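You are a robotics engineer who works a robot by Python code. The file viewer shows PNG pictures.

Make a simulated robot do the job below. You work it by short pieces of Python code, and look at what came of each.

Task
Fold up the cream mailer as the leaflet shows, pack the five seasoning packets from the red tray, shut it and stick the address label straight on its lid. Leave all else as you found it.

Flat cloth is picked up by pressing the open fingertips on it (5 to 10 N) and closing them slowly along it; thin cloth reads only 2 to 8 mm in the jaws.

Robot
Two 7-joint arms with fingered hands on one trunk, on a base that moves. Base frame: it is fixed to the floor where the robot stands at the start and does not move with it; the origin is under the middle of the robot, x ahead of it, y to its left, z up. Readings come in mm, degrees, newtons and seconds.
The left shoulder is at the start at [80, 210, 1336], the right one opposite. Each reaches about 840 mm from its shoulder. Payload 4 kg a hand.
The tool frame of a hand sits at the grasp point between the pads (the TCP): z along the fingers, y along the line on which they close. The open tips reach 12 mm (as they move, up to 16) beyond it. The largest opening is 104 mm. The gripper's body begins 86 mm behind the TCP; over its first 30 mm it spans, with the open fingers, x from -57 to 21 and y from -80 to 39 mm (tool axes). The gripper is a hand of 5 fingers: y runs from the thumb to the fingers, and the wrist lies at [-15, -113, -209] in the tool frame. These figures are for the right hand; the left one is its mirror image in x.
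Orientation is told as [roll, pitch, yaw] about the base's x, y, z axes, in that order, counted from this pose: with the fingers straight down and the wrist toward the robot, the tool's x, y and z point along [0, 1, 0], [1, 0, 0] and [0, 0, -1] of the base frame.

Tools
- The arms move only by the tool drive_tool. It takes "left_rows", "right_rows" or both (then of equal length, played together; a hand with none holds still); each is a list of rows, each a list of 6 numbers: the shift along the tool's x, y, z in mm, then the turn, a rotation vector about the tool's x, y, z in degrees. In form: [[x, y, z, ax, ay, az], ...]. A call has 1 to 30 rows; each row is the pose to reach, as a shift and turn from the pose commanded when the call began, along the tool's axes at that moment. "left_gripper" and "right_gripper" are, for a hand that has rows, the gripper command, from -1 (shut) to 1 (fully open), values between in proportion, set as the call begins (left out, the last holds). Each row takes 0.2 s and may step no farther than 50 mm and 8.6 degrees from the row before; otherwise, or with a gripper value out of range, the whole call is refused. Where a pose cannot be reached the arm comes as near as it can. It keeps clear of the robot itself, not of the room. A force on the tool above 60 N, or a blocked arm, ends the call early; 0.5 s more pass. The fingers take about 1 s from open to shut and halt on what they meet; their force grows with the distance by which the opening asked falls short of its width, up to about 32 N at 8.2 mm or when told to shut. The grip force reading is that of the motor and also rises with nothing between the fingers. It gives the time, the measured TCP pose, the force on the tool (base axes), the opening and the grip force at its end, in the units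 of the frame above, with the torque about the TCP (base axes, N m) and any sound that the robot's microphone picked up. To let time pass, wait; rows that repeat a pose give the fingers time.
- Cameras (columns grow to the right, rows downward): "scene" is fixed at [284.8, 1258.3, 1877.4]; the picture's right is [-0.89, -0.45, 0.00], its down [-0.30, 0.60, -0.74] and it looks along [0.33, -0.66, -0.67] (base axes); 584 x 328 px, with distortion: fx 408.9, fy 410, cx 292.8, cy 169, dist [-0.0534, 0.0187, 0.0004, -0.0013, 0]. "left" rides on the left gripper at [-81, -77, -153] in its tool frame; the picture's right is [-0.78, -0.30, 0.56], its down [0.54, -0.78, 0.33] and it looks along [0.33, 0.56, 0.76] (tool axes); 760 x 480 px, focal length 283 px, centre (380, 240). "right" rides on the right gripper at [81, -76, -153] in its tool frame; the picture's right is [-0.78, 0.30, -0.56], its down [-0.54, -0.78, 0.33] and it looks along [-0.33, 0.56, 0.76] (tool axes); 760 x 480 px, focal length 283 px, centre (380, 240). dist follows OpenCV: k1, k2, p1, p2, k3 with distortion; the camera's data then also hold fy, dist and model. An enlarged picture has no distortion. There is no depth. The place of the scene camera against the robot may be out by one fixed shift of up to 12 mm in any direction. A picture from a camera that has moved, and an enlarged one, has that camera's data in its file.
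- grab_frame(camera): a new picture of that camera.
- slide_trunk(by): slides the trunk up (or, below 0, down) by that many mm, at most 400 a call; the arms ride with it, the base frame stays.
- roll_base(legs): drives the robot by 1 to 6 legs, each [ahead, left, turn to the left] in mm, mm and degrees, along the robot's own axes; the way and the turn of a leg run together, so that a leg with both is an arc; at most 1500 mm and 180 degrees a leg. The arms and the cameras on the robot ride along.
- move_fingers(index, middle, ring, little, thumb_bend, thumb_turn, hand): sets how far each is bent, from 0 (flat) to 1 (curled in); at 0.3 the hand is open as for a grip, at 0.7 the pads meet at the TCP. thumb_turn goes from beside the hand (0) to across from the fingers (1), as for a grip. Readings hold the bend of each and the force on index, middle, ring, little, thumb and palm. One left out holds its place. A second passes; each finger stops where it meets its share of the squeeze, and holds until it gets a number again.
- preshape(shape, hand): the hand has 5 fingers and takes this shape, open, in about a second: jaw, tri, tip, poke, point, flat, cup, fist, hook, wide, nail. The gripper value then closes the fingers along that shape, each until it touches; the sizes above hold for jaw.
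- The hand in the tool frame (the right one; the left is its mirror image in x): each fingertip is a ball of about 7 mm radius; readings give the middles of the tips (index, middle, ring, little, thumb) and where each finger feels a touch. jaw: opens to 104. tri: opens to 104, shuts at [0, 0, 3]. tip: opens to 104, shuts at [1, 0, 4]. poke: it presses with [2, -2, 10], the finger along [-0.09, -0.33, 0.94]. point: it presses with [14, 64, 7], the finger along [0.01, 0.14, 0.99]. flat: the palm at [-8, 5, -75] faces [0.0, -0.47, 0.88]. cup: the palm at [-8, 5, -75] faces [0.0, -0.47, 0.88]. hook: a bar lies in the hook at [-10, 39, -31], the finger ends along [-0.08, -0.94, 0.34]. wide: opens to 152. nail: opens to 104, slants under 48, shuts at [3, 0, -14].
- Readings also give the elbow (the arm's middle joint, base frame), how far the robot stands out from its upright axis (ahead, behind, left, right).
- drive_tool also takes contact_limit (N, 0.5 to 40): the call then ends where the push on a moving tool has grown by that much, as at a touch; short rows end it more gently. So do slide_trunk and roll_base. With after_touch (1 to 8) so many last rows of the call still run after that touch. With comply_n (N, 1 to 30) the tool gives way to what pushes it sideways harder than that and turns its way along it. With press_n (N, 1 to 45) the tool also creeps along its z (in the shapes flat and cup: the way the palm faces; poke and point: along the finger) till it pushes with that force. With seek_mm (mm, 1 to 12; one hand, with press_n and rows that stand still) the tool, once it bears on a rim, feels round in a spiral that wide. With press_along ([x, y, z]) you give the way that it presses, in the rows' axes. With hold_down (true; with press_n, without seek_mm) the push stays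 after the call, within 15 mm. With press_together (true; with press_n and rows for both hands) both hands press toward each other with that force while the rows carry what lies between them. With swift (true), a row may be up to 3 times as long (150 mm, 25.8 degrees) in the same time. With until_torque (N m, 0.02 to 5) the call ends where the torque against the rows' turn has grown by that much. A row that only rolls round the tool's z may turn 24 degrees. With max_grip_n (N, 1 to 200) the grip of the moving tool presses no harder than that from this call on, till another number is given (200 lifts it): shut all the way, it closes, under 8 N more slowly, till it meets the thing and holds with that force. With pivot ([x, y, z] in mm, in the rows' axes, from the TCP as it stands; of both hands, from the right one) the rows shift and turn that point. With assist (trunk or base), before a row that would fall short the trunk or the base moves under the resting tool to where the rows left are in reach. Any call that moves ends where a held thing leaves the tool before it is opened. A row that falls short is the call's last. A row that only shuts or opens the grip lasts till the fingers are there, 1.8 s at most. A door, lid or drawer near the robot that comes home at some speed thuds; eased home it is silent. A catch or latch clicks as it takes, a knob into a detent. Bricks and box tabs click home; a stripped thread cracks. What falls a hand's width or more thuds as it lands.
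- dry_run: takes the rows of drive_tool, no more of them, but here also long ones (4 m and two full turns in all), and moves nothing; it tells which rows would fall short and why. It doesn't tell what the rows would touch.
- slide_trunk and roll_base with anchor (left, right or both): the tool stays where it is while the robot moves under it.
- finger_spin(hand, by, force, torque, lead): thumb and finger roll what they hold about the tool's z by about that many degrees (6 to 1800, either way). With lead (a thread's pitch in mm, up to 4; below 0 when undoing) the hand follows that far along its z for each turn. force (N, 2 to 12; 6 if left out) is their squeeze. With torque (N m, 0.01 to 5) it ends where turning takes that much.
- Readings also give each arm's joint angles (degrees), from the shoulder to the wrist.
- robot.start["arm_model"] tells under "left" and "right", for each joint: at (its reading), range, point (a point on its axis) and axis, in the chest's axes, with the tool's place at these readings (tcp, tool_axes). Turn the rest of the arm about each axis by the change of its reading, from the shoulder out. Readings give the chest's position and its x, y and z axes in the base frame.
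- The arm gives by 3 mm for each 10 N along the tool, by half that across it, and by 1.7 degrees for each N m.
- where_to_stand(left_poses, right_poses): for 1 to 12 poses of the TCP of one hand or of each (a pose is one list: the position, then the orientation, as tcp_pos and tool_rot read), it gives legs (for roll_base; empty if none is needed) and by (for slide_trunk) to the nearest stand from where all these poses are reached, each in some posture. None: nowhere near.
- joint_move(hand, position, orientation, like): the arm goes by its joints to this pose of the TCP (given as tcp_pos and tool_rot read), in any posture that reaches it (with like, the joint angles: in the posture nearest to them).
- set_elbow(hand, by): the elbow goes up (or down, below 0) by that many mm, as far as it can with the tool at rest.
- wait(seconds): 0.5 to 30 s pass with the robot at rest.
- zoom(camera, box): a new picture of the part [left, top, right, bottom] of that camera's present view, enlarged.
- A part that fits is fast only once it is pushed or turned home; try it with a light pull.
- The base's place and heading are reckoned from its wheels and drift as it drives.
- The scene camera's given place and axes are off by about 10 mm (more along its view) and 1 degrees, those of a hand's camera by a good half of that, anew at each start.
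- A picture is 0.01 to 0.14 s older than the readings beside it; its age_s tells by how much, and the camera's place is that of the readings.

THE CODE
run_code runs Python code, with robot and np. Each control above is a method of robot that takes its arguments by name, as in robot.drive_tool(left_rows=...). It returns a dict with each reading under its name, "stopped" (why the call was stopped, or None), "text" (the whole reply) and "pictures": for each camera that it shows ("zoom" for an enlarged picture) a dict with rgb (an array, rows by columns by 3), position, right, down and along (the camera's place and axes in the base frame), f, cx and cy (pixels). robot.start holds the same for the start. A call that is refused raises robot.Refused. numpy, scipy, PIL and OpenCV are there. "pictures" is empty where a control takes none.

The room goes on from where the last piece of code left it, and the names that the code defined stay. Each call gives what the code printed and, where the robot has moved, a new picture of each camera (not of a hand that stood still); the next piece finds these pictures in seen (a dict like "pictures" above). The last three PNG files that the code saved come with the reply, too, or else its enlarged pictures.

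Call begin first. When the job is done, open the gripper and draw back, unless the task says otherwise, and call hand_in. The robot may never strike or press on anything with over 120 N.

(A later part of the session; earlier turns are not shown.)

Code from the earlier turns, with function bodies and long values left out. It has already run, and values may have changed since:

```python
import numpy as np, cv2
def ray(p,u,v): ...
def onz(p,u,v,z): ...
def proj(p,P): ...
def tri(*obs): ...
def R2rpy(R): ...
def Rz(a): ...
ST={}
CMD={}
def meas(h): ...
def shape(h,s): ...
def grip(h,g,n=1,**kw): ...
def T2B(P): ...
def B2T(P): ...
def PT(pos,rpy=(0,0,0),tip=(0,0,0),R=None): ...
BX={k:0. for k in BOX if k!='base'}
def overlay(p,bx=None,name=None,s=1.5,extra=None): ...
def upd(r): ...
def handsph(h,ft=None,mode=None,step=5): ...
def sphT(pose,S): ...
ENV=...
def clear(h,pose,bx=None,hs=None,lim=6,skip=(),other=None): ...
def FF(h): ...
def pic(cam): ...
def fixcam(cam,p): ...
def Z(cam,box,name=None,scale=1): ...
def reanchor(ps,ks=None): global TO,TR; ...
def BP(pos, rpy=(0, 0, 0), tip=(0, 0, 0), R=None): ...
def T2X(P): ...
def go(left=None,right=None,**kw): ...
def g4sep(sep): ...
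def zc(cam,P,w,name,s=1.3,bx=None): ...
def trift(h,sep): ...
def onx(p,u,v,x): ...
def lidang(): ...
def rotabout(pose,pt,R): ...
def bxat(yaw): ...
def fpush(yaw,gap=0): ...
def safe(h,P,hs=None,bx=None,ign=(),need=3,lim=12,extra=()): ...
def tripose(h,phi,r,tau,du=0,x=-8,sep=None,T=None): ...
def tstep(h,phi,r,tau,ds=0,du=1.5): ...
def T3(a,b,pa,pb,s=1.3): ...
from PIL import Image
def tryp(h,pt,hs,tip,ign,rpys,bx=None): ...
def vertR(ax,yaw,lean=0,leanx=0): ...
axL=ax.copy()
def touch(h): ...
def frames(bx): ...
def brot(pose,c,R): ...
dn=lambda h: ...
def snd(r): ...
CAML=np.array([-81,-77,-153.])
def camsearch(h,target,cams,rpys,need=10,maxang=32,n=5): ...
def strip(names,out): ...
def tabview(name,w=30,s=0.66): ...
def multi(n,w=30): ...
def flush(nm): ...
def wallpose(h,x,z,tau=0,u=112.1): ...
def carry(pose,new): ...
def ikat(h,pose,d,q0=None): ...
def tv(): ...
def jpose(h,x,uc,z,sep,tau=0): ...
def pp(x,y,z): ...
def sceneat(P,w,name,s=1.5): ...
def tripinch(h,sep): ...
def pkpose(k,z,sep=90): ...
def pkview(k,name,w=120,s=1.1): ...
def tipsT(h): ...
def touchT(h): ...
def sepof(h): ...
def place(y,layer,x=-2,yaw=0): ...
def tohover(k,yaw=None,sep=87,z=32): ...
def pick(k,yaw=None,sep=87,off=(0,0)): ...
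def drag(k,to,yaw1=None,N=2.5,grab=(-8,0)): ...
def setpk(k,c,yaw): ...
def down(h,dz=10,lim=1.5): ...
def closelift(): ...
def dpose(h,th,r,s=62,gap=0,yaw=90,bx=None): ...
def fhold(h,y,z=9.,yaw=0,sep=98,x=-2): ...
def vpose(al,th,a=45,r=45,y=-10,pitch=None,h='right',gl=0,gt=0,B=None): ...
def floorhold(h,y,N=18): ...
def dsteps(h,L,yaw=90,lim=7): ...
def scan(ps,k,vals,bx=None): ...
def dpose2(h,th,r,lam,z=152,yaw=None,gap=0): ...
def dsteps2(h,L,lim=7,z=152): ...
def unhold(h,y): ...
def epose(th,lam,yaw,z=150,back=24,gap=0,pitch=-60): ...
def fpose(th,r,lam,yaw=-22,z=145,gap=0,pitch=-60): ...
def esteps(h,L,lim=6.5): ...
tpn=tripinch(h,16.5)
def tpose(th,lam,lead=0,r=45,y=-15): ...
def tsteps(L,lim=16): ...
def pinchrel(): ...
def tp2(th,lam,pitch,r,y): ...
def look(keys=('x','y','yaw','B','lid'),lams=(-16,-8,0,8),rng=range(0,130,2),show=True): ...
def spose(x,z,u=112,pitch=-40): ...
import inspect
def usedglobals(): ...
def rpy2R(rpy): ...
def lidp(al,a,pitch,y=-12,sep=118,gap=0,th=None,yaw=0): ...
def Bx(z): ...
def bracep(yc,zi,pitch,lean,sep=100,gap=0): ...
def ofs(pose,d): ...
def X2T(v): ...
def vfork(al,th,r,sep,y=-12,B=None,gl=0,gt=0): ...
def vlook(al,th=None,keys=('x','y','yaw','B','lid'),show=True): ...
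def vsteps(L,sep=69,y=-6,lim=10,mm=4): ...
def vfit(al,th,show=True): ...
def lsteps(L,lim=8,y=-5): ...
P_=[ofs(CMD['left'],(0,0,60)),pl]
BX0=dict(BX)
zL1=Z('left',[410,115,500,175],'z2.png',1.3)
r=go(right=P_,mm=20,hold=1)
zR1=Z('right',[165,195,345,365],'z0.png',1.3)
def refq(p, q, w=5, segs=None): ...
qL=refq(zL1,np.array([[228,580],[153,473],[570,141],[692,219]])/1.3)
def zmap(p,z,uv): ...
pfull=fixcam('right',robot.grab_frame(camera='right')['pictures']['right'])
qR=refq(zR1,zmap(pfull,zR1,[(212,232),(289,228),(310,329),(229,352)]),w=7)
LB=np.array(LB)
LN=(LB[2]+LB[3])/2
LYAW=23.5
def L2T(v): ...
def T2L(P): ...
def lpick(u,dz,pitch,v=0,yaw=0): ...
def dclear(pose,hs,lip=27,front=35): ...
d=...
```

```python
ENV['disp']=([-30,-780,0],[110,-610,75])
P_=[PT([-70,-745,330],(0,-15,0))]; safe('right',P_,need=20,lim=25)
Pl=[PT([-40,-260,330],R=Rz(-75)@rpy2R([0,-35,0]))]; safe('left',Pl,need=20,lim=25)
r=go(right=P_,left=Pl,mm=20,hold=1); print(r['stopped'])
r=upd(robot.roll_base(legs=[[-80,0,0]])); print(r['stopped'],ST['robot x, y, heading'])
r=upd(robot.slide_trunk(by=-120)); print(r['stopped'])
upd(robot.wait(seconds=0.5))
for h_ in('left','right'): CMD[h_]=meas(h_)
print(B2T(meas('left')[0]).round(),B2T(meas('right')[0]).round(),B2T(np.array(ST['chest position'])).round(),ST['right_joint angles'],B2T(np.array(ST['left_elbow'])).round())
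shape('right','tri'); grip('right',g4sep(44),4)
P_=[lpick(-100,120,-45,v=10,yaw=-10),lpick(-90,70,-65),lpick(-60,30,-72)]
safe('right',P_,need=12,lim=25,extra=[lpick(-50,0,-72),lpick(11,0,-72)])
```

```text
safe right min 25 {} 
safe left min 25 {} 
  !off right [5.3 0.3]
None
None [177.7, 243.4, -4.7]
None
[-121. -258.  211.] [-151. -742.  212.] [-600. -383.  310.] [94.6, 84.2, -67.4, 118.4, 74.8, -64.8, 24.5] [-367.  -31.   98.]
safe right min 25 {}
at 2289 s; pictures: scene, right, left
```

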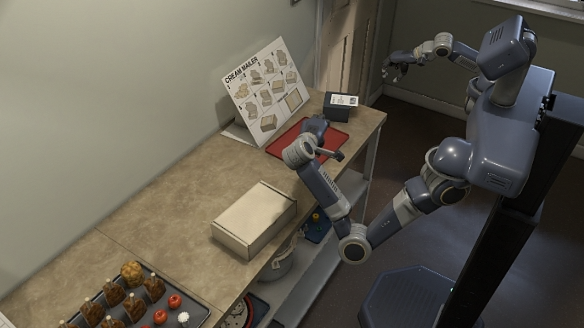

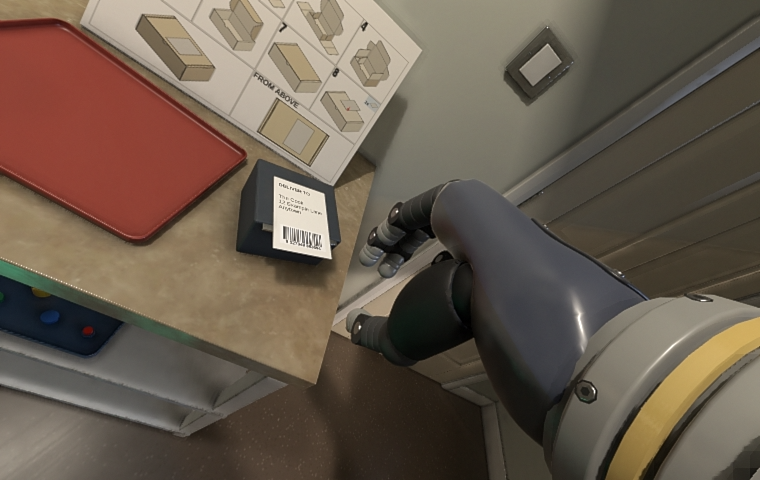

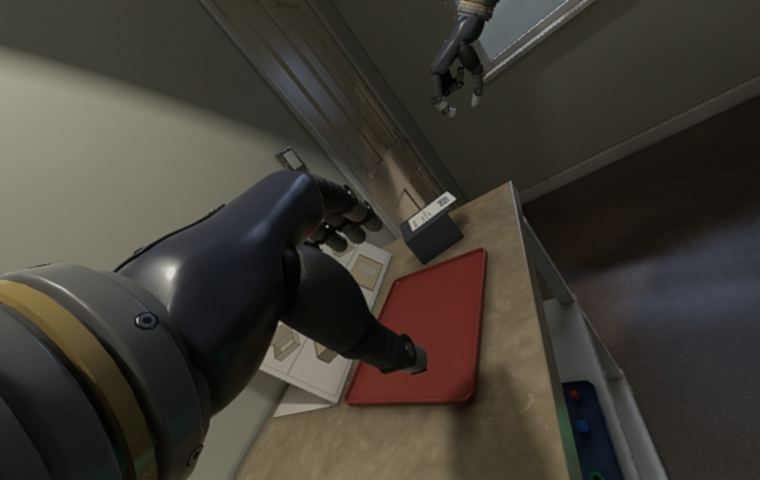

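```python
def zlab(cam,C,m=14):
    p=fixcam(cam,robot.grab_frame(camera=cam)['pictures'][cam]); uv=np.array([np.ravel(proj(p,T2B(c))) for c in C]); lo=uv.min(0)-m; hi=uv.max(0)+m
    z=Z(cam,[max(0,lo[0]),max(0,lo[1]),min(759,hi[0]),min(479,hi[1])]); return z,np.array([np.ravel(proj(z,T2B(c))) for c in C])
def drawq(z,qs,name,s=1.2):
    im=cv2.resize(z['rgb'],None,fx=s,fy=s,interpolation=cv2.INTER_CUBIC).copy()
    for q,c in zip(qs,[(255,0,0),(0,255,0),(0,200,255)]): cv2.polylines(im,[np.int32((np.array(q)+.5)*s*16-8)],True,c,1,cv2.LINE_AA,4)
    Image.fromarray(im).save(name)
def autoq(z,q0,thr=None):
    G=z['rgb'].astype(float); lum=G.mean(2); cen=q0.mean(0)
    m=np.zeros(lum.shape,np.uint8); cv2.fillPoly(m,[np.int32(cen+(q0-cen)*.6)],1); v=np.percentile(lum[m>0],60)
    best=None
    from scipy.ndimage import map_coordinates,gaussian_filter
    Gs=gaussian_filter(lum,2); t=np.linspace(.1,.9,12)[:,None]
    pts=np.vstack([q0[i]+(q0[(i+1)%4]-q0[i])*t for i in range(4)]); nn=[]
    for i in range(4):
        d=q0[(i+1)%4]-q0[i]; n=np.array([-d[1],d[0]])/np.linalg.norm(d); n*=np.sign(n@(q0[i]-cen)); nn+=[n]*12
    nn=np.array(nn)
    for dx in range(-60,61,3):
        for dy in range(-60,61,3):
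            P=pts+[dx,dy]; a=map_coordinates(Gs,(P-3*nn).T[::-1],order=1,mode='nearest')-map_coordinates(Gs,(P+3*nn).T[::-1],order=1,mode='nearest'); sc=a.mean()
            if best is None or sc>best[0]: best=(sc,dx,dy)
    return refq(z,refq(z,q0+best[1:],w=10),w=3)
zl,q0l=zlab('left',LB); zr,q0r=zlab('right',LB); ql=autoq(zl,q0l); qr=autoq(zr,q0r); drawq(zl,[q0l,ql],'z0.png'); drawq(zr,[q0r,qr],'z1.png')
LB2=[]
for a,b in zip(ql,qr):
    X,res=tri((zl,*a),(zr,*b)); LB2.append(B2T(X)); print(B2T(X).round(1),res)
LB2=np.array(LB2); print([np.linalg.norm(LB2[i]-LB2[i-1]).round(1) for i in range(4)],(LB2-LB).mean(0)); d=(LB2[0]+LB2[1]-LB2[2]-LB2[3]); print('yaw',np.degrees(np.arctan2(d[1],d[0])))
r=go(right=P_,mm=15,deg=5,hold=1); print(r['stopped'],FF('right'),ST['right_joint angles'])
```

```text
[  51.8 -639.3   73. ] [0.1, 0.1]
[  82.2 -709.6   73.1] [0.1, 0.1]
[ -22.5 -755.7   72.5] [0.1, 0.1]
[ -53.2 -685.3   72.3] [0.2, 0.2]
[114.6, 76.7, 114.5, 76.8] [ 1.2 -0.3  0.8]
yaw 23.71431635713136
None [-0.8 -0.6  0.4] [85.7, 14.8, -43.3, 83.7, 119.0, -65.9, -93.7]
at 2293 s; pictures: scene, right, z0.png, z1.png
```

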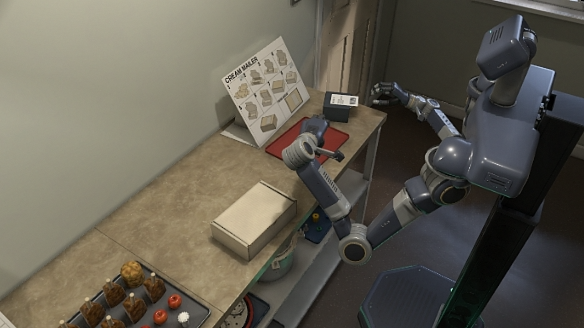

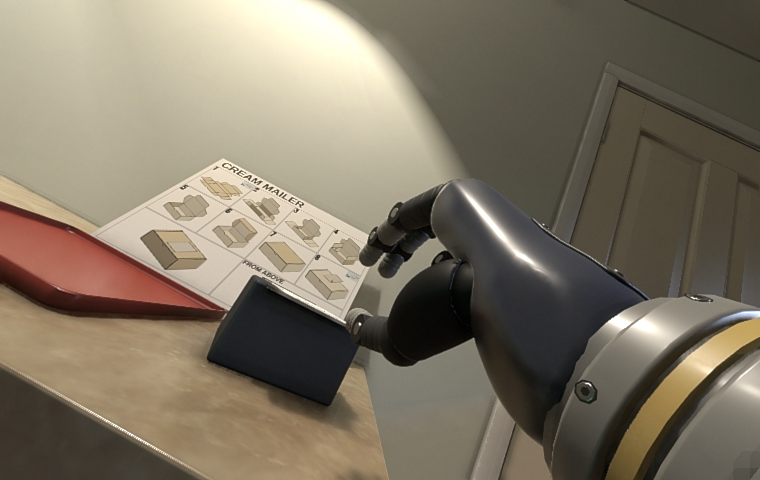

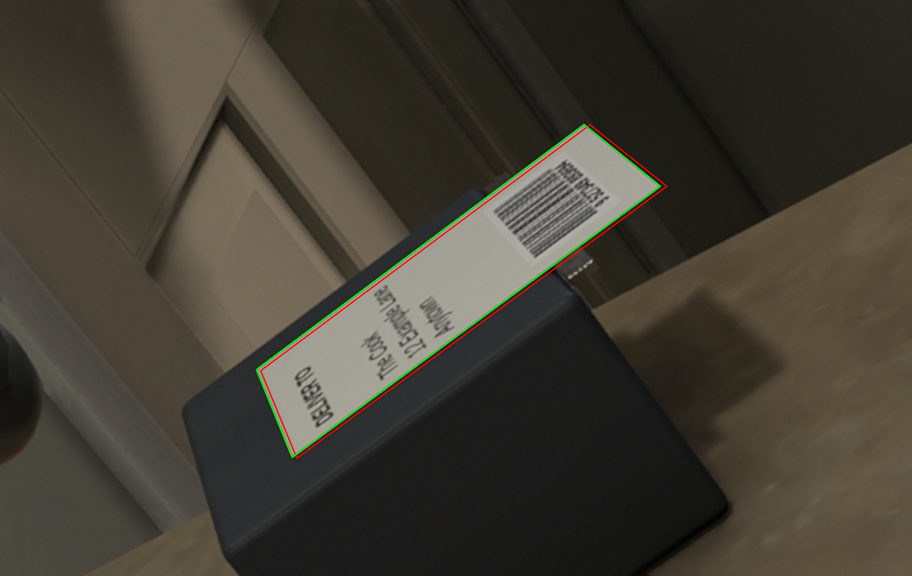

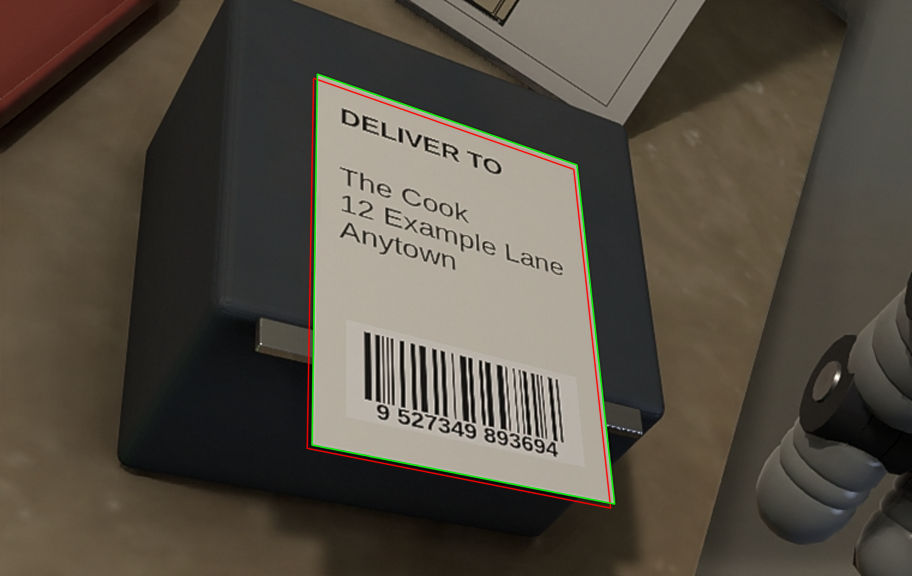

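```python
LB=LB2; LN=(LB[2]+LB[3])/2; LYAW=23.6
P_=[lpick(-35,0,-73),lpick(-8,0,-73)]
for p_ in P_: print(dclear(p_,handsph('right')))
r=go(right=P_,mm=8,hold=1); print(r['stopped'],FF('right'))
r=go(right=lpick(11,0,-73),mm=3,hold=2,contact_limit=3); print(r['stopped'],FF('right'),ST['right_finger forces'])
print(T2L(tipsT('right')).round(1))
zc('left',L2T([15,0,0]),40,'z0.png'); zc('right',L2T([15,0,0]),110,'z1.png')
```

```text
{'body': ('ix2', 59.7), 'lip': ('ix2', 52.3), 'label': ('ix2', 28.3), 'table': ('th1', 35.7)}
{'body': ('ix2', 35.0), 'lip': ('ix2', 28.7), 'label': ('md2', 14.3), 'table': ('flange', 25.1)}
None [ 0.4  0.1 -0.1]
None [-0.3  0.2 -0.1] [0.1, 0.0, 0.1, 0.1, 0.0, 0.0]
[[ 18.    9.9  20.7]
 [ 17.9  -8.3  20.5]
 [-47.2 -23.8   9.2]
 [-54.4 -35.2  10.1]
 [  3.6   0.7 -23. ]]
at 2297 s; pictures: scene, right, z0.png, z1.png
```

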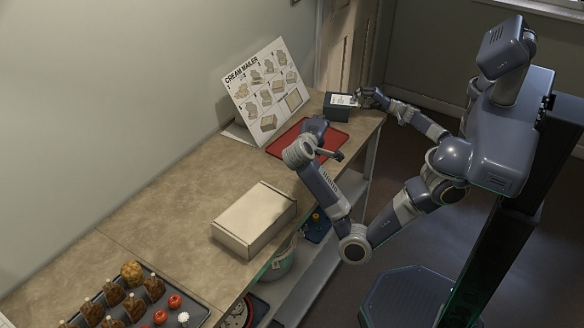

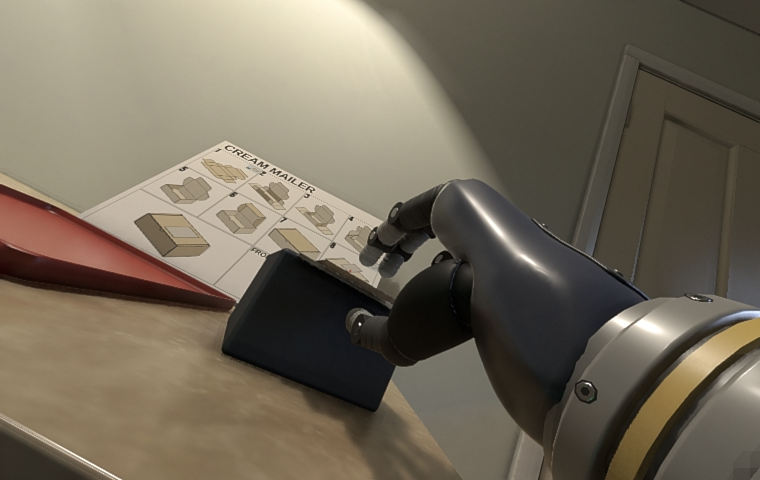

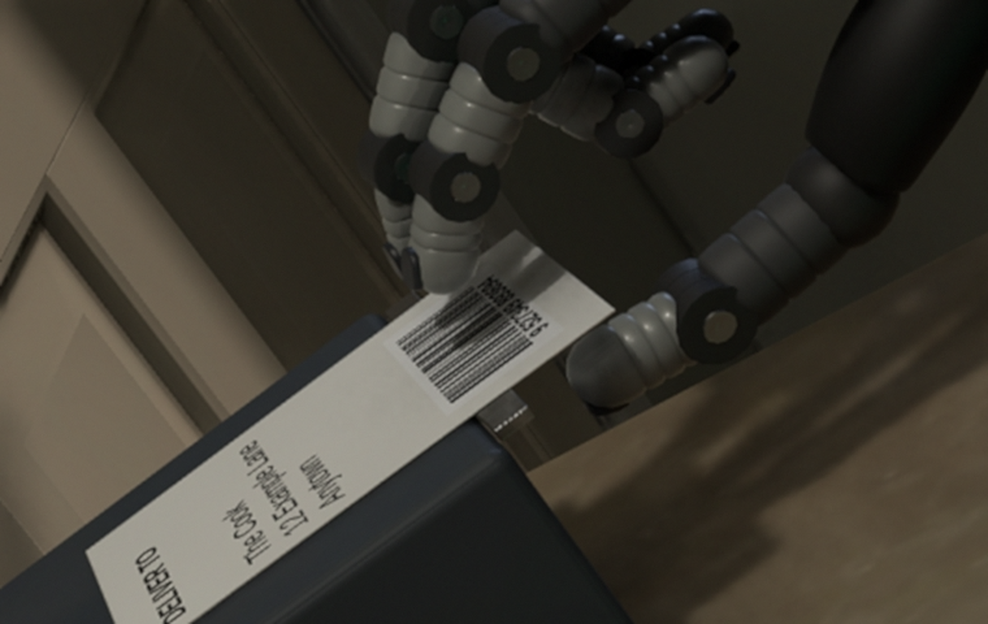

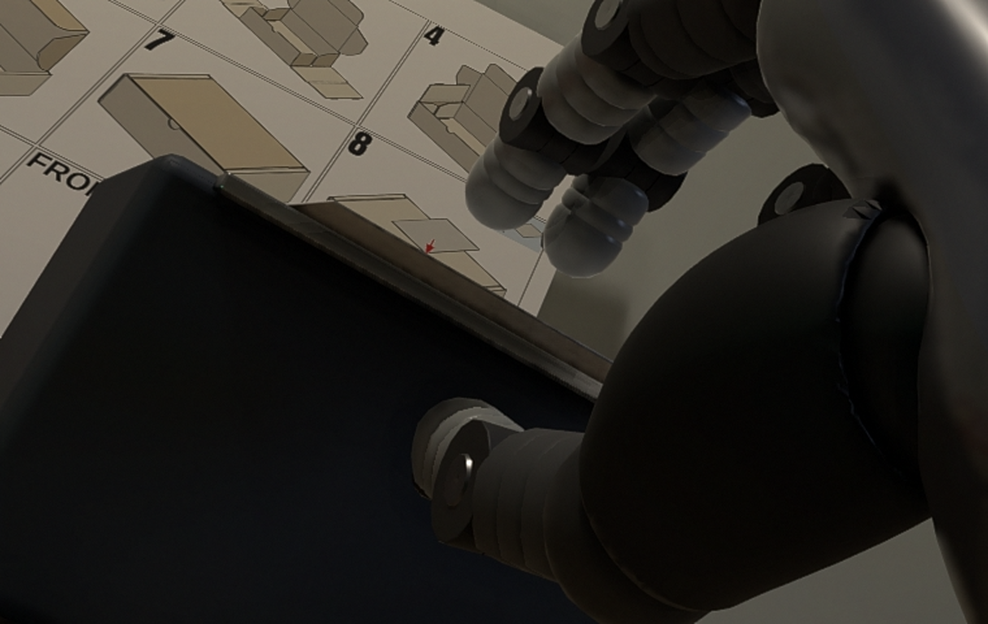

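```python
r=go(right=lpick(13,0.7,-75),mm=2,hold=2); print(r['stopped'],FF('right'))
r=grip('right',g4sep(24),4); print(r['stopped'],sepof('right'),T2L(tipsT('right'))[[0,1,4]].round(1).tolist(),ST['right_finger forces'])
zc('right',L2T([15,0,0]),70,'z0.png')
r=grip('right',-1,6,max_grip_n=7); print(r['stopped'],sepof('right'),T2L(tipsT('right'))[[0,1,4]].round(1).tolist(),ST['right_finger forces'],FF('right'),ST['right_torque'],snd(r))
print([None if t is None else T2L(t).round(1).tolist() for t in touchT('right')])
zc('left',L2T([35,0,0]),50,'z1.png'); zc('right',L2T([15,0,0]),90,'z2.png')
```

```text
None [-0.1 -0.1 -0.1]
None 25.2 [[16.7, 9.2, 12.8], [17.7, -8.6, 12.3], [9.7, 0.4, -11.5]] [0.0, 0.0, 0.0, 0.0, 0.0, 0.0]
None 13.0 [[15.3, 9.1, 7.0], [14.9, -7.6, 5.5], [10.4, -0.5, -5.9]] [3.0, 2.6, 0.1, 0.0, 5.2, 0.0] [0.3 0.1 0.8] [-0.02, 0.01, -0.02] []
[[15.4, 9.2, 1.5], [13.8, -8.5, 0.7], None, None, [10.9, 0.4, 0.5]]
at 2301 s; pictures: scene, right, z0.png, z1.png, z2.png
```

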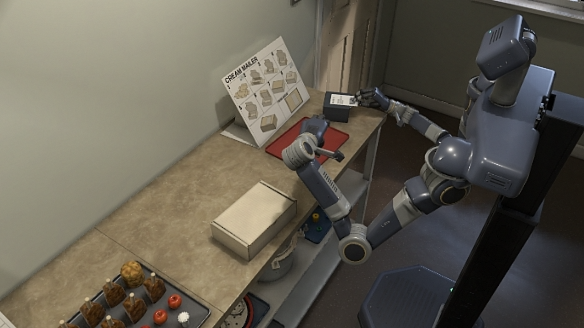

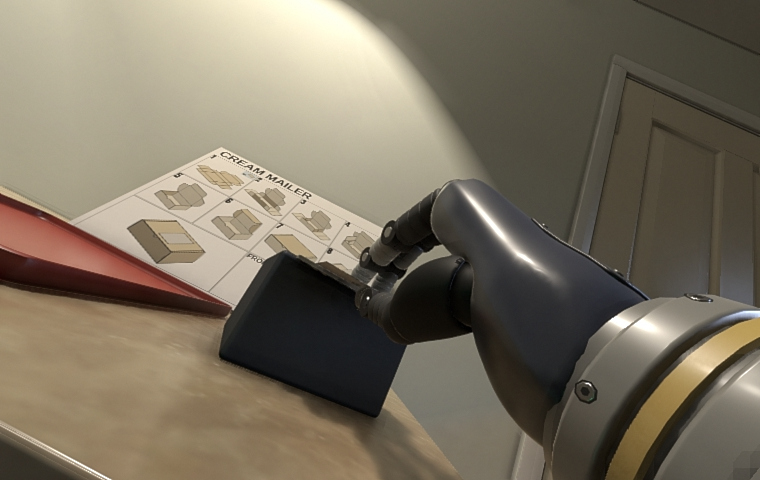

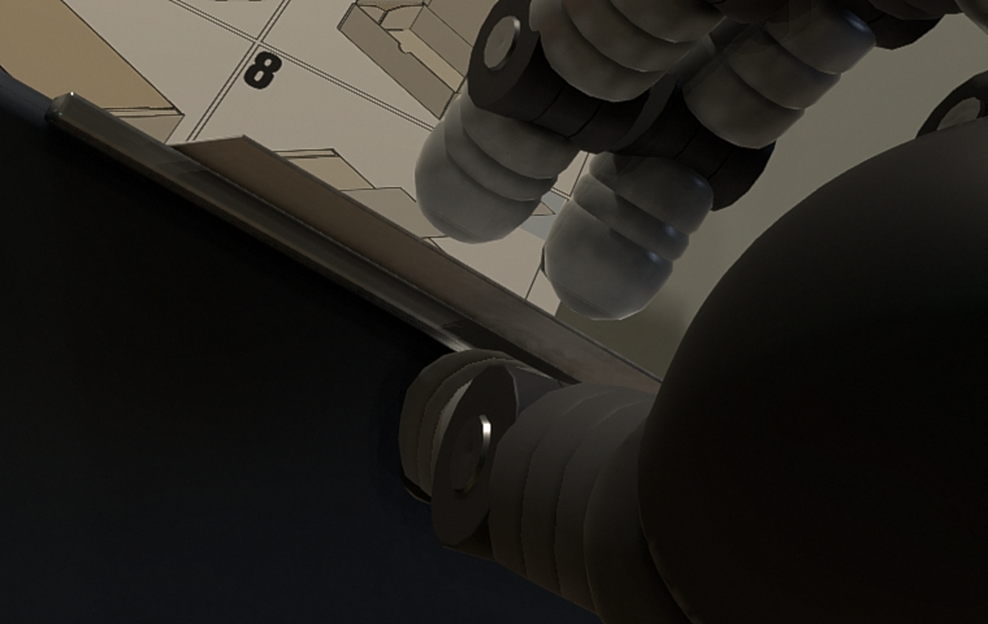

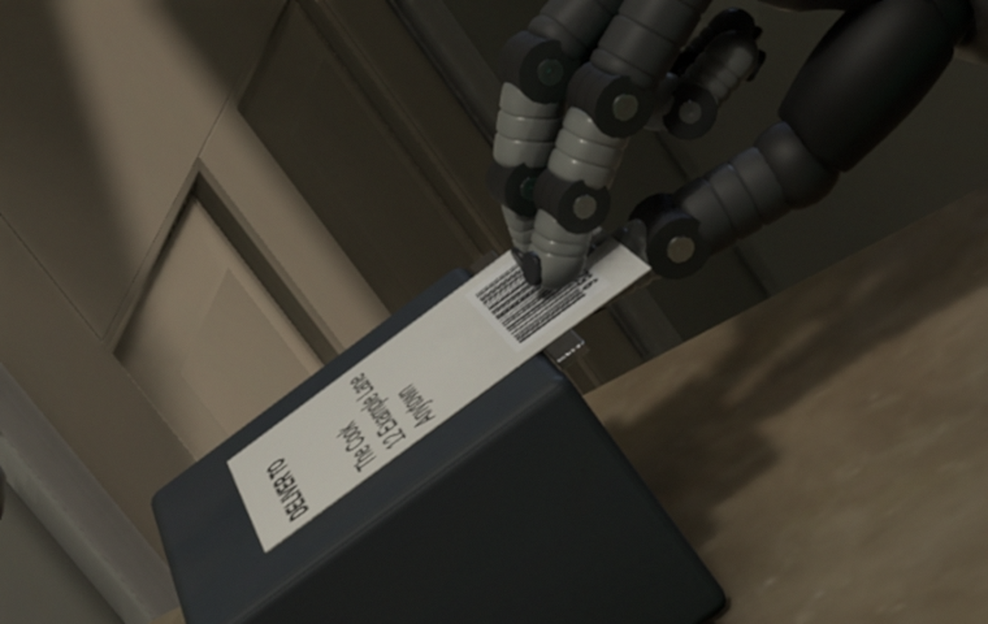

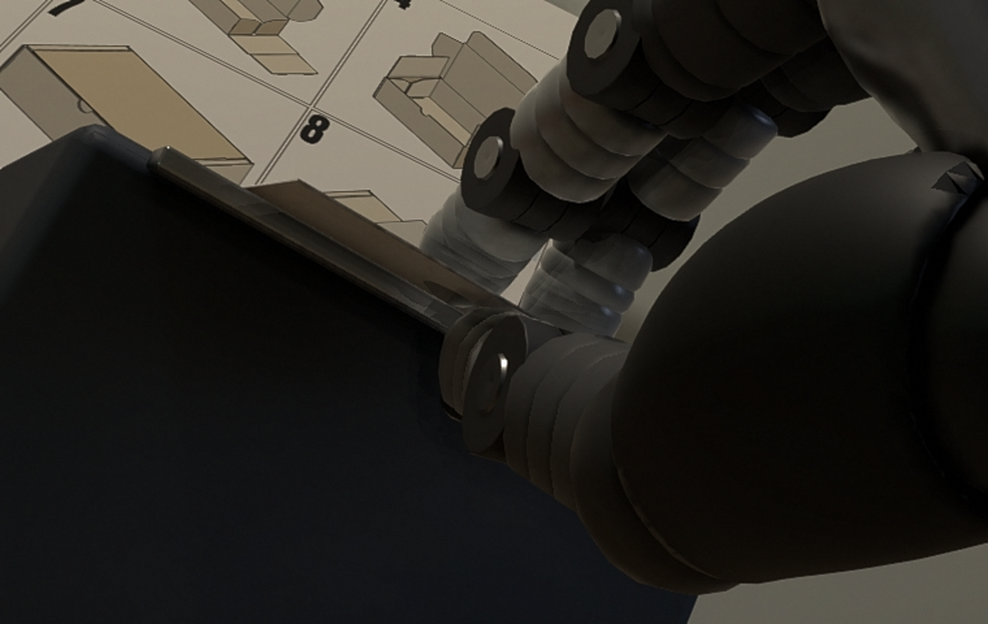

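```python
r=grip('right',-1,3,max_grip_n=11); print(ST['right_finger forces'],FF('right'))
for u_,dz in [(11,2.5),(8,5),(4,9),(-2,15)]:
    r=go(right=lpick(u_,dz,-75),mm=1.2,hold=2); print(u_,dz,r['stopped'],FF('right'),ST['right_finger forces'],sepof('right'),snd(r))
    if r['stopped'] or np.linalg.norm(FF('right'))>5: break
zc('left',L2T([40,0,5]),50,'z1.png'); zc('right',L2T([25,0,5]),90,'z2.png')
```

```text
[4.5, 4.5, 0.0, 0.0, 8.6, 0.0] [0.4 0.4 0.8]
11 2.5 None [ 0.  -0.1  0.5] [4.6, 4.2, 0.0, 0.1, 8.5, 0.1] 11.1 []
8 5 None [-0.1  0.1  0.1] [4.5, 4.2, 0.0, 0.0, 8.4, 0.0] 11.6 []
4 9 None [-0.2 -0.1  0.4] [4.3, 4.0, 0.0, 0.0, 8.2, 0.0] 11.6 []
-2 15 None [-0.4 -0.1  0.4] [4.2, 3.9, 0.0, 0.0, 7.8, 0.0] 11.6 []
at 2308 s; pictures: scene, right, z1.png, z2.png
```

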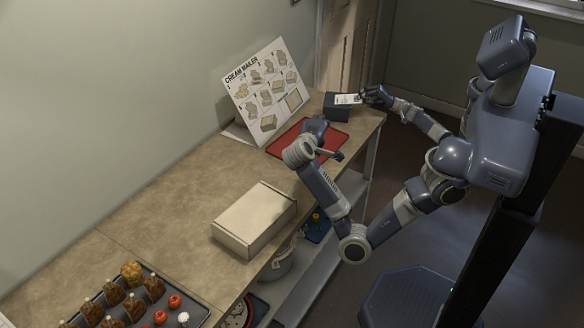

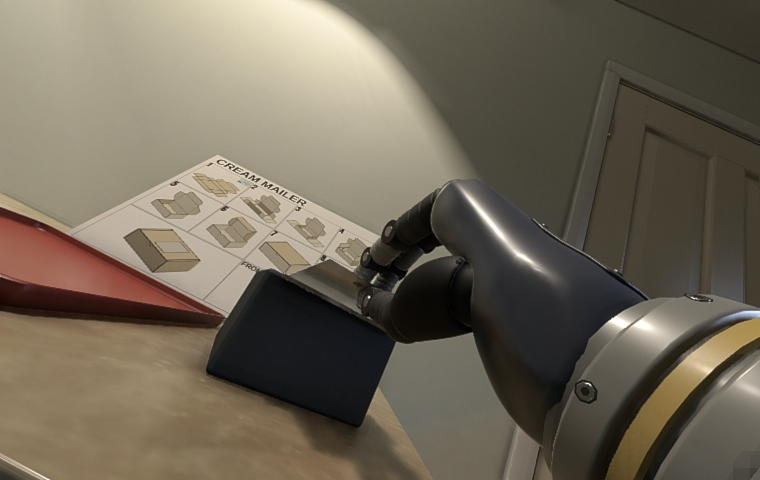

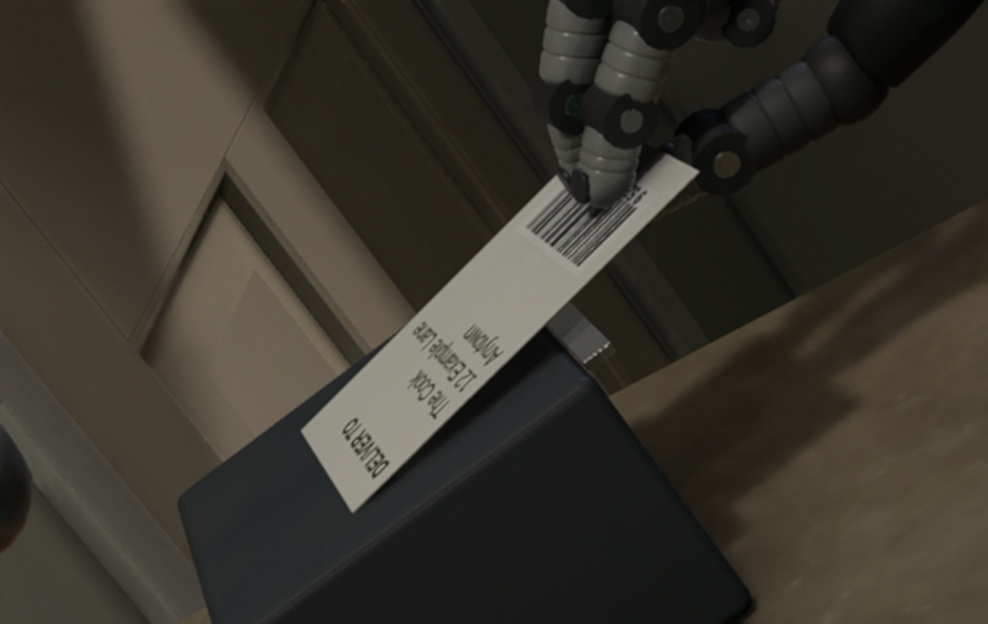

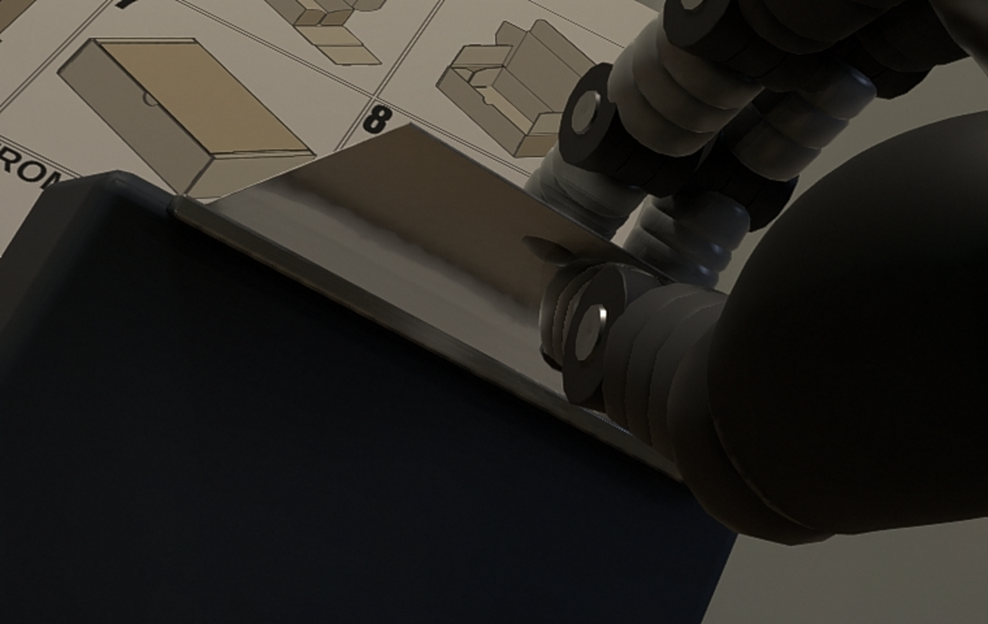

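```python
for u_,dz in [(-6,30),(-10,50),(-14,70)]:
    r=go(right=lpick(u_,dz,-75),mm=3,hold=2); print(u_,dz,r['stopped'],FF('right'),ST['right_finger forces'],sepof('right'),snd(r))
    if r['stopped'] or np.linalg.norm(FF('right'))>5: break
print([None if t is None else T2L(t).round(1).tolist() for t in touchT('right')], ST['right_touch'], ST['right_fingertips'])
zl=zc('left',L2T([25,0,50]),55,'z1.png'); zr=zc('right',L2T([25,0,55]),100,'z2.png')
```

```text
-6 30 None [ 0.  -0.3  0.1] [4.1, 3.9, 0.0, 0.0, 7.9, 0.0] 10.8 []
-10 50 None [-0.  -0.1 -0.1] [4.0, 4.4, 0.0, 0.1, 8.4, 0.1] 10.8 []
-14 70 None [-0.1 -0.  -0. ] [4.0, 4.4, 0.1, 0.0, 8.4, 0.1] 11.2 []
[[-12.3, 8.2, 69.7], [-12.7, -7.2, 70.0], None, None, [-14.3, 0.6, 69.2]] [[7.6, 0.5, 4.7], [-7.8, 0.7, 4.2], None, None, [0.0, -0.4, 2.9]] [[7.8, 4.8, 3.9], [-7.9, 6.6, 3.0], [-24.5, -4.0, -65.5], [-37.6, -5.4, -70.3], [-1.4, -5.5, 2.6]]
at 2314 s; pictures: scene, right, z1.png, z2.png
```

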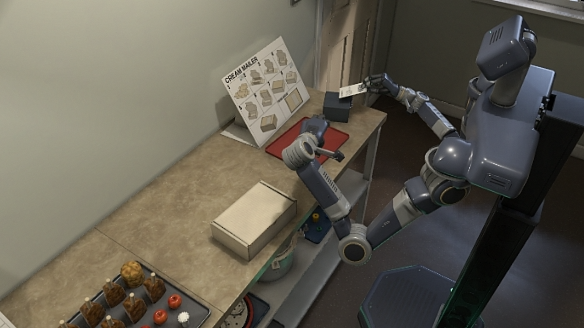

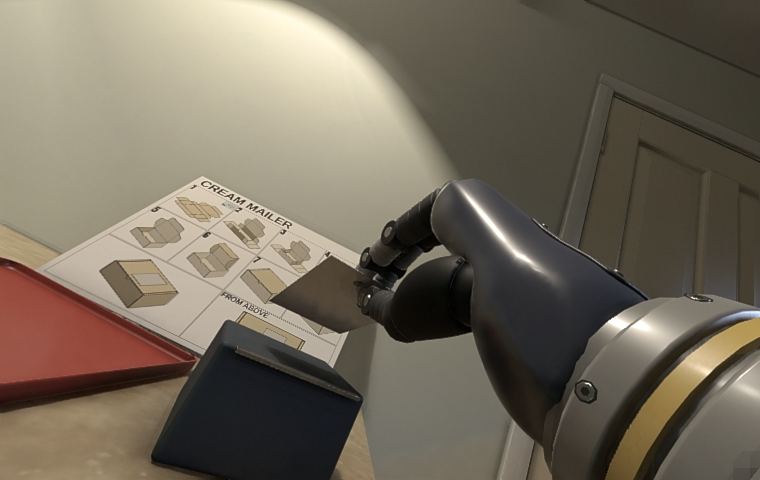

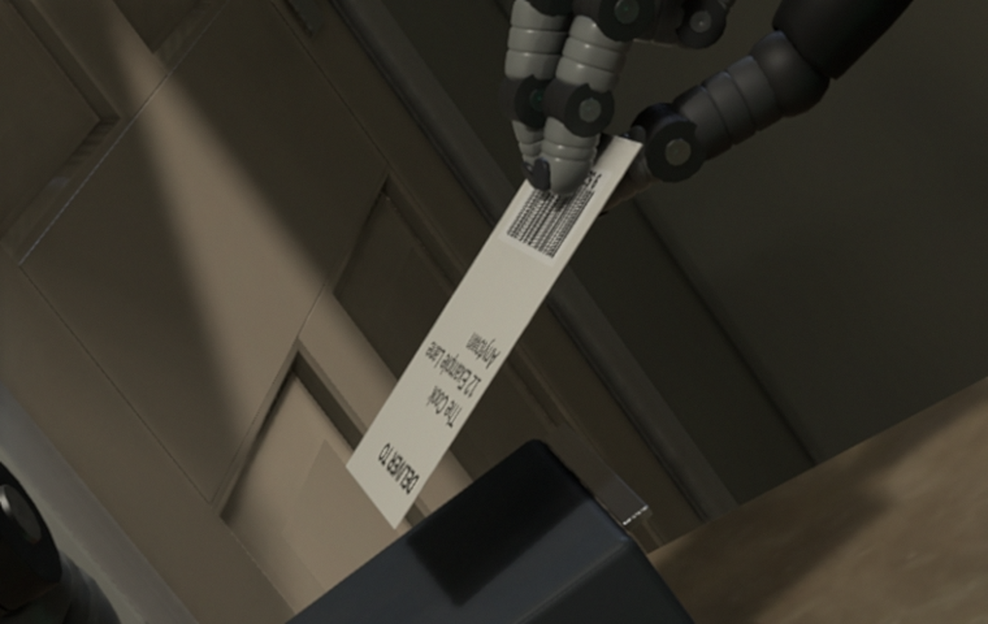

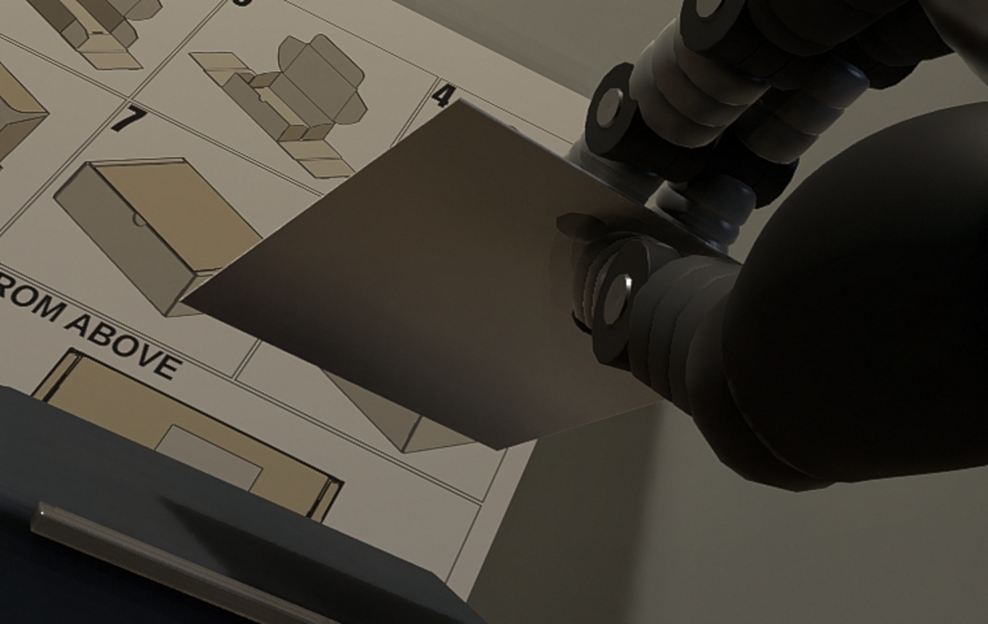

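```python
def tool(P): p,R=meas('right'); return (np.array(P)-p)@R
LT=[]
for a,b in [((394,528),(181,301)),((347,466),(499,450)),((642,143),(459,98))]:
    X,res=tri((zl,a[0]/1.3,a[1]/1.3),(zr,b[0]/1.3,b[1]/1.3)); LT.append(tool(X)); print(T2L(B2T(X)).round(1),tool(X).round(1),res)
LT=np.array(LT); print(np.linalg.norm(LT[0]-LT[1]),np.linalg.norm(LT[0]-LT[2])); d=LT[0]-LT[2]; print('in hand: droop',np.degrees(np.arctan2(-d[1],d[2])),'yaw',np.degrees(np.arctan2(d[0],d[2])))
print(ST['right_joint angles'],ST['stands out'])
```

```text
[79.7 40.7 33.2] [ 40.  -10.4 103.1] [0.3, 0.3]
[ 82.3 -35.4  33.8] [-36.   -9.  105.4] [0.6, 0.6]
[-27.1  37.5  73.5] [ 36.9   0.3 -10.6] [0.3, 0.3]
76.08985616426442 114.25830465743509
in hand: droop 5.387931163722006 yaw 1.5460250154154827
[75.8, 19.9, -42.6, 84.4, 123.8, -55.2, -93.9] [566.0, 270.0, 409.0, 506.0]
at 2314 s; pictures: none, as the robot has not moved
```

```python
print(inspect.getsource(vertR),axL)
FE=(LT[0]+LT[1])/2
BX.update(BX0)
def lplace(dz,pitch=-75,x=57.3,y=-19.5,yaw=-1.5,roll=0): return BP([x,y,70.5+dz],(roll,pitch,yaw),tip=FE)
tipP=np.array([-2,-2,10.])
hsR=handsph('right')
for pt in (-70,-75,-80): print(pt,T2X(B2T(lplace(0,pt)[0])).round(1),clear('right',lplace(0,pt),BX,hsR,lim=25))
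def pinp(x,y,z,yaw=-70,lean=0): return BP([x,y,z],R=vertR(axL,yaw,lean),tip=tipP)
ch=B2T(np.array(ST['chest position']))
for tgt in [(-600,20,310),(-600,100,310),(-650,60,310),(-650,140,310),(-620,100,260),(-680,100,260),(-620,100,360)]:
    d=np.array(tgt)-ch; s=''
    for p_ in (lplace(60),lplace(0),ofs(lplace(0),(-60,0,0))):
        q,e,m=ikat('right',p_,d); s+=f' {e:.0f}/{m:.0f}'
    s+=' '+str(q.round())+' L'
    for yw in (-50,-70,-90):
        q,e,m=ikat('left',pinp(49,-19,74,yw),d); s+=f' {e:.0f}/{m:.0f}'
    print(tgt,s)
for yw in (-50,-70,-90):
    p_=pinp(49,-19,74,yw); print(yw,R2rpy(p_[1]).round(),'cam',T2X(B2T(p_[0]+p_[1]@CAML)).round())
```

```text
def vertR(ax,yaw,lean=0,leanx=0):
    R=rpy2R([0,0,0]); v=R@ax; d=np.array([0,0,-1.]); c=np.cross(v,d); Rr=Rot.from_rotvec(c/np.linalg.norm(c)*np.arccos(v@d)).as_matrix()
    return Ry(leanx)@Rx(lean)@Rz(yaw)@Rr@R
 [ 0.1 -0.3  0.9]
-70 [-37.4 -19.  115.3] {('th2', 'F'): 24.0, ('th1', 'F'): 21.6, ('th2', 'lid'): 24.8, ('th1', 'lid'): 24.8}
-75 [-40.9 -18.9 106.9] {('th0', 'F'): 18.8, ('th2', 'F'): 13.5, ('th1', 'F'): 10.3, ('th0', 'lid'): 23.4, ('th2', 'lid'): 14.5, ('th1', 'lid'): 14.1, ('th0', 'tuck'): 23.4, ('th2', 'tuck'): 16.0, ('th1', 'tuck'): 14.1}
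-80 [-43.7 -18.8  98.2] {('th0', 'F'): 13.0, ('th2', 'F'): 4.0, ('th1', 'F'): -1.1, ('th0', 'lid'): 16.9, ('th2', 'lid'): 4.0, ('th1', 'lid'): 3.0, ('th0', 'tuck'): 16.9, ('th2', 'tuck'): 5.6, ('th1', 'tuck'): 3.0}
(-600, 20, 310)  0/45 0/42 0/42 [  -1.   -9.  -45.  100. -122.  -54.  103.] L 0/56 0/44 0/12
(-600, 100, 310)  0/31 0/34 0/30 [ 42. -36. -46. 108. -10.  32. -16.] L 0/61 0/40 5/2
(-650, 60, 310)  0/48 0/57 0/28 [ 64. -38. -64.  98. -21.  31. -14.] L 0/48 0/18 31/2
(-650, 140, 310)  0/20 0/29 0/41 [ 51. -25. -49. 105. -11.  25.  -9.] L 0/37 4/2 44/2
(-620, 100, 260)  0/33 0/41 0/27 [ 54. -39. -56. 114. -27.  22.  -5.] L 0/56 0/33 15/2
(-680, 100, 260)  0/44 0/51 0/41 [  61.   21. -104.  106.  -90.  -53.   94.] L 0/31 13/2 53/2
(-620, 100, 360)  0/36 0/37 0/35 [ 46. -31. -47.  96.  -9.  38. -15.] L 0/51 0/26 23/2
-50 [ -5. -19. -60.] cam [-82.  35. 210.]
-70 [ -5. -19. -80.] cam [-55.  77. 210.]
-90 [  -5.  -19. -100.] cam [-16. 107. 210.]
at 2314 s; pictures: none, as the robot has not moved
```

```python
P_=[lpick(-25,115,-75),PT([-90,-600,190],(0,-75,2),tip=tpn)]
safe('right',P_,need=15,lim=25)
r=go(right=P_,mm=10,deg=2.5,hold=1); print(r['stopped'],ST['right_finger forces'],ST['right_joint angles'])
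r=upd(robot.roll_base(legs=[[3,403,0]])); print(r['stopped'],ST['robot x, y, heading'],snd(r),ST['right_finger forces'])
upd(robot.wait(seconds=0.5))
for h_ in('left','right'): CMD[h_]=meas(h_)
print(B2T(meas('left')[0]).round(),B2T(meas('right')[0]).round(),B2T(np.array(ST['chest position'])).round())
```

```text
safe right min 25 {} 
None [4.6, 4.4, 0.0, 0.0, 8.9, 0.0] [76.4, -22.9, -52.3, 120.5, 88.6, -32.0, -96.2]
None [218.9, 651.2, -5.5] [] [4.2, 4.5, 0.1, 0.1, 8.8, 0.0]
[-117.  148.  210.] [ -92. -196.  191.] [-597.   27.  311.]
at 2321 s; pictures: scene, right, left
```

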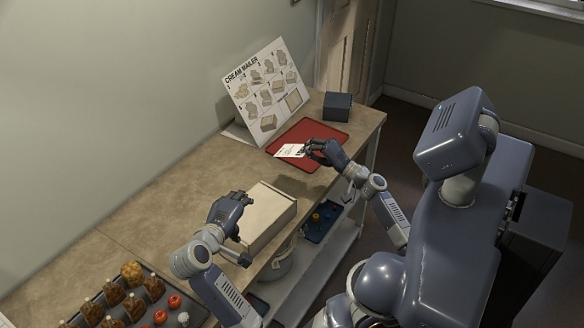

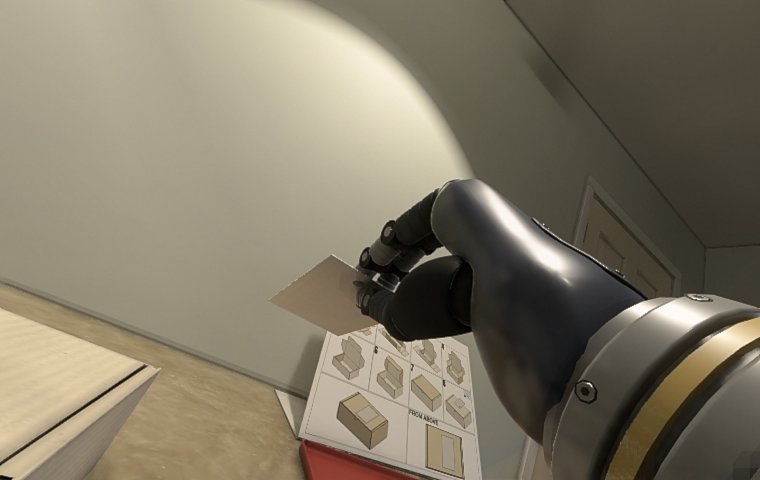

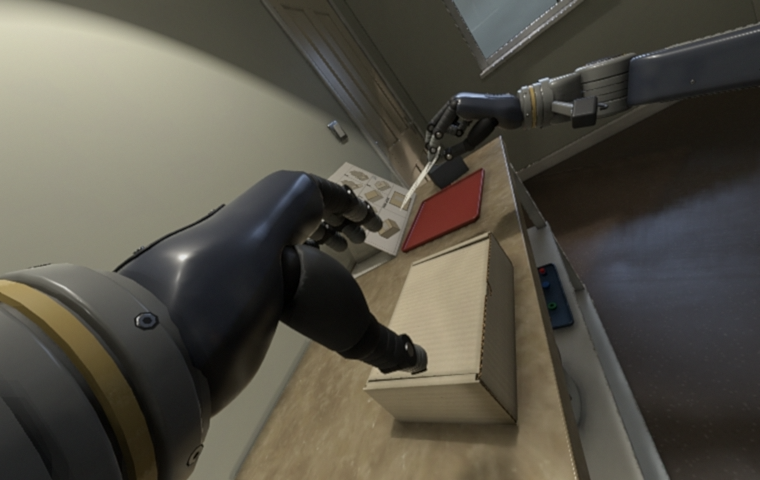

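```python
grip('left',1,3); shape('left','poke'); print(ST['left_fingertips'])
P_=[ofs(pinp(30,80,200,-72),(0,0,0)),pinp(70,10,150,-72)]
safe('left',P_,need=15,lim=25)
r=go(left=P_,mm=20,deg=5,hold=2); print(r['stopped'],ST['left_joint angles'])
ps=[pic('right'),pic('left')]
reanchor(ps); overlay(ps[0],BX,'z0.png',1.2); overlay(ps[1],BX,'z1.png',1.4)
```

```text
[[0.3, 11.9, 6.7], [8.7, -2.9, -42.4], [25.4, -8.5, -50.1], [37.8, -8.5, -56.6], [-35.7, 39.5, -29.7]]
safe left min 25 {} 
None [7.9, 73.1, -36.3, 43.2, 86.1, -79.6, -53.7]
fit {'x': -39.0, 'y': 9.8, 'yaw': -5.0} score 0.61 n 98
TO [811.1 570.2 861.7] yaw -5.141594427757446
at 2327 s; pictures: scene, left, z0.png, z1.png
```

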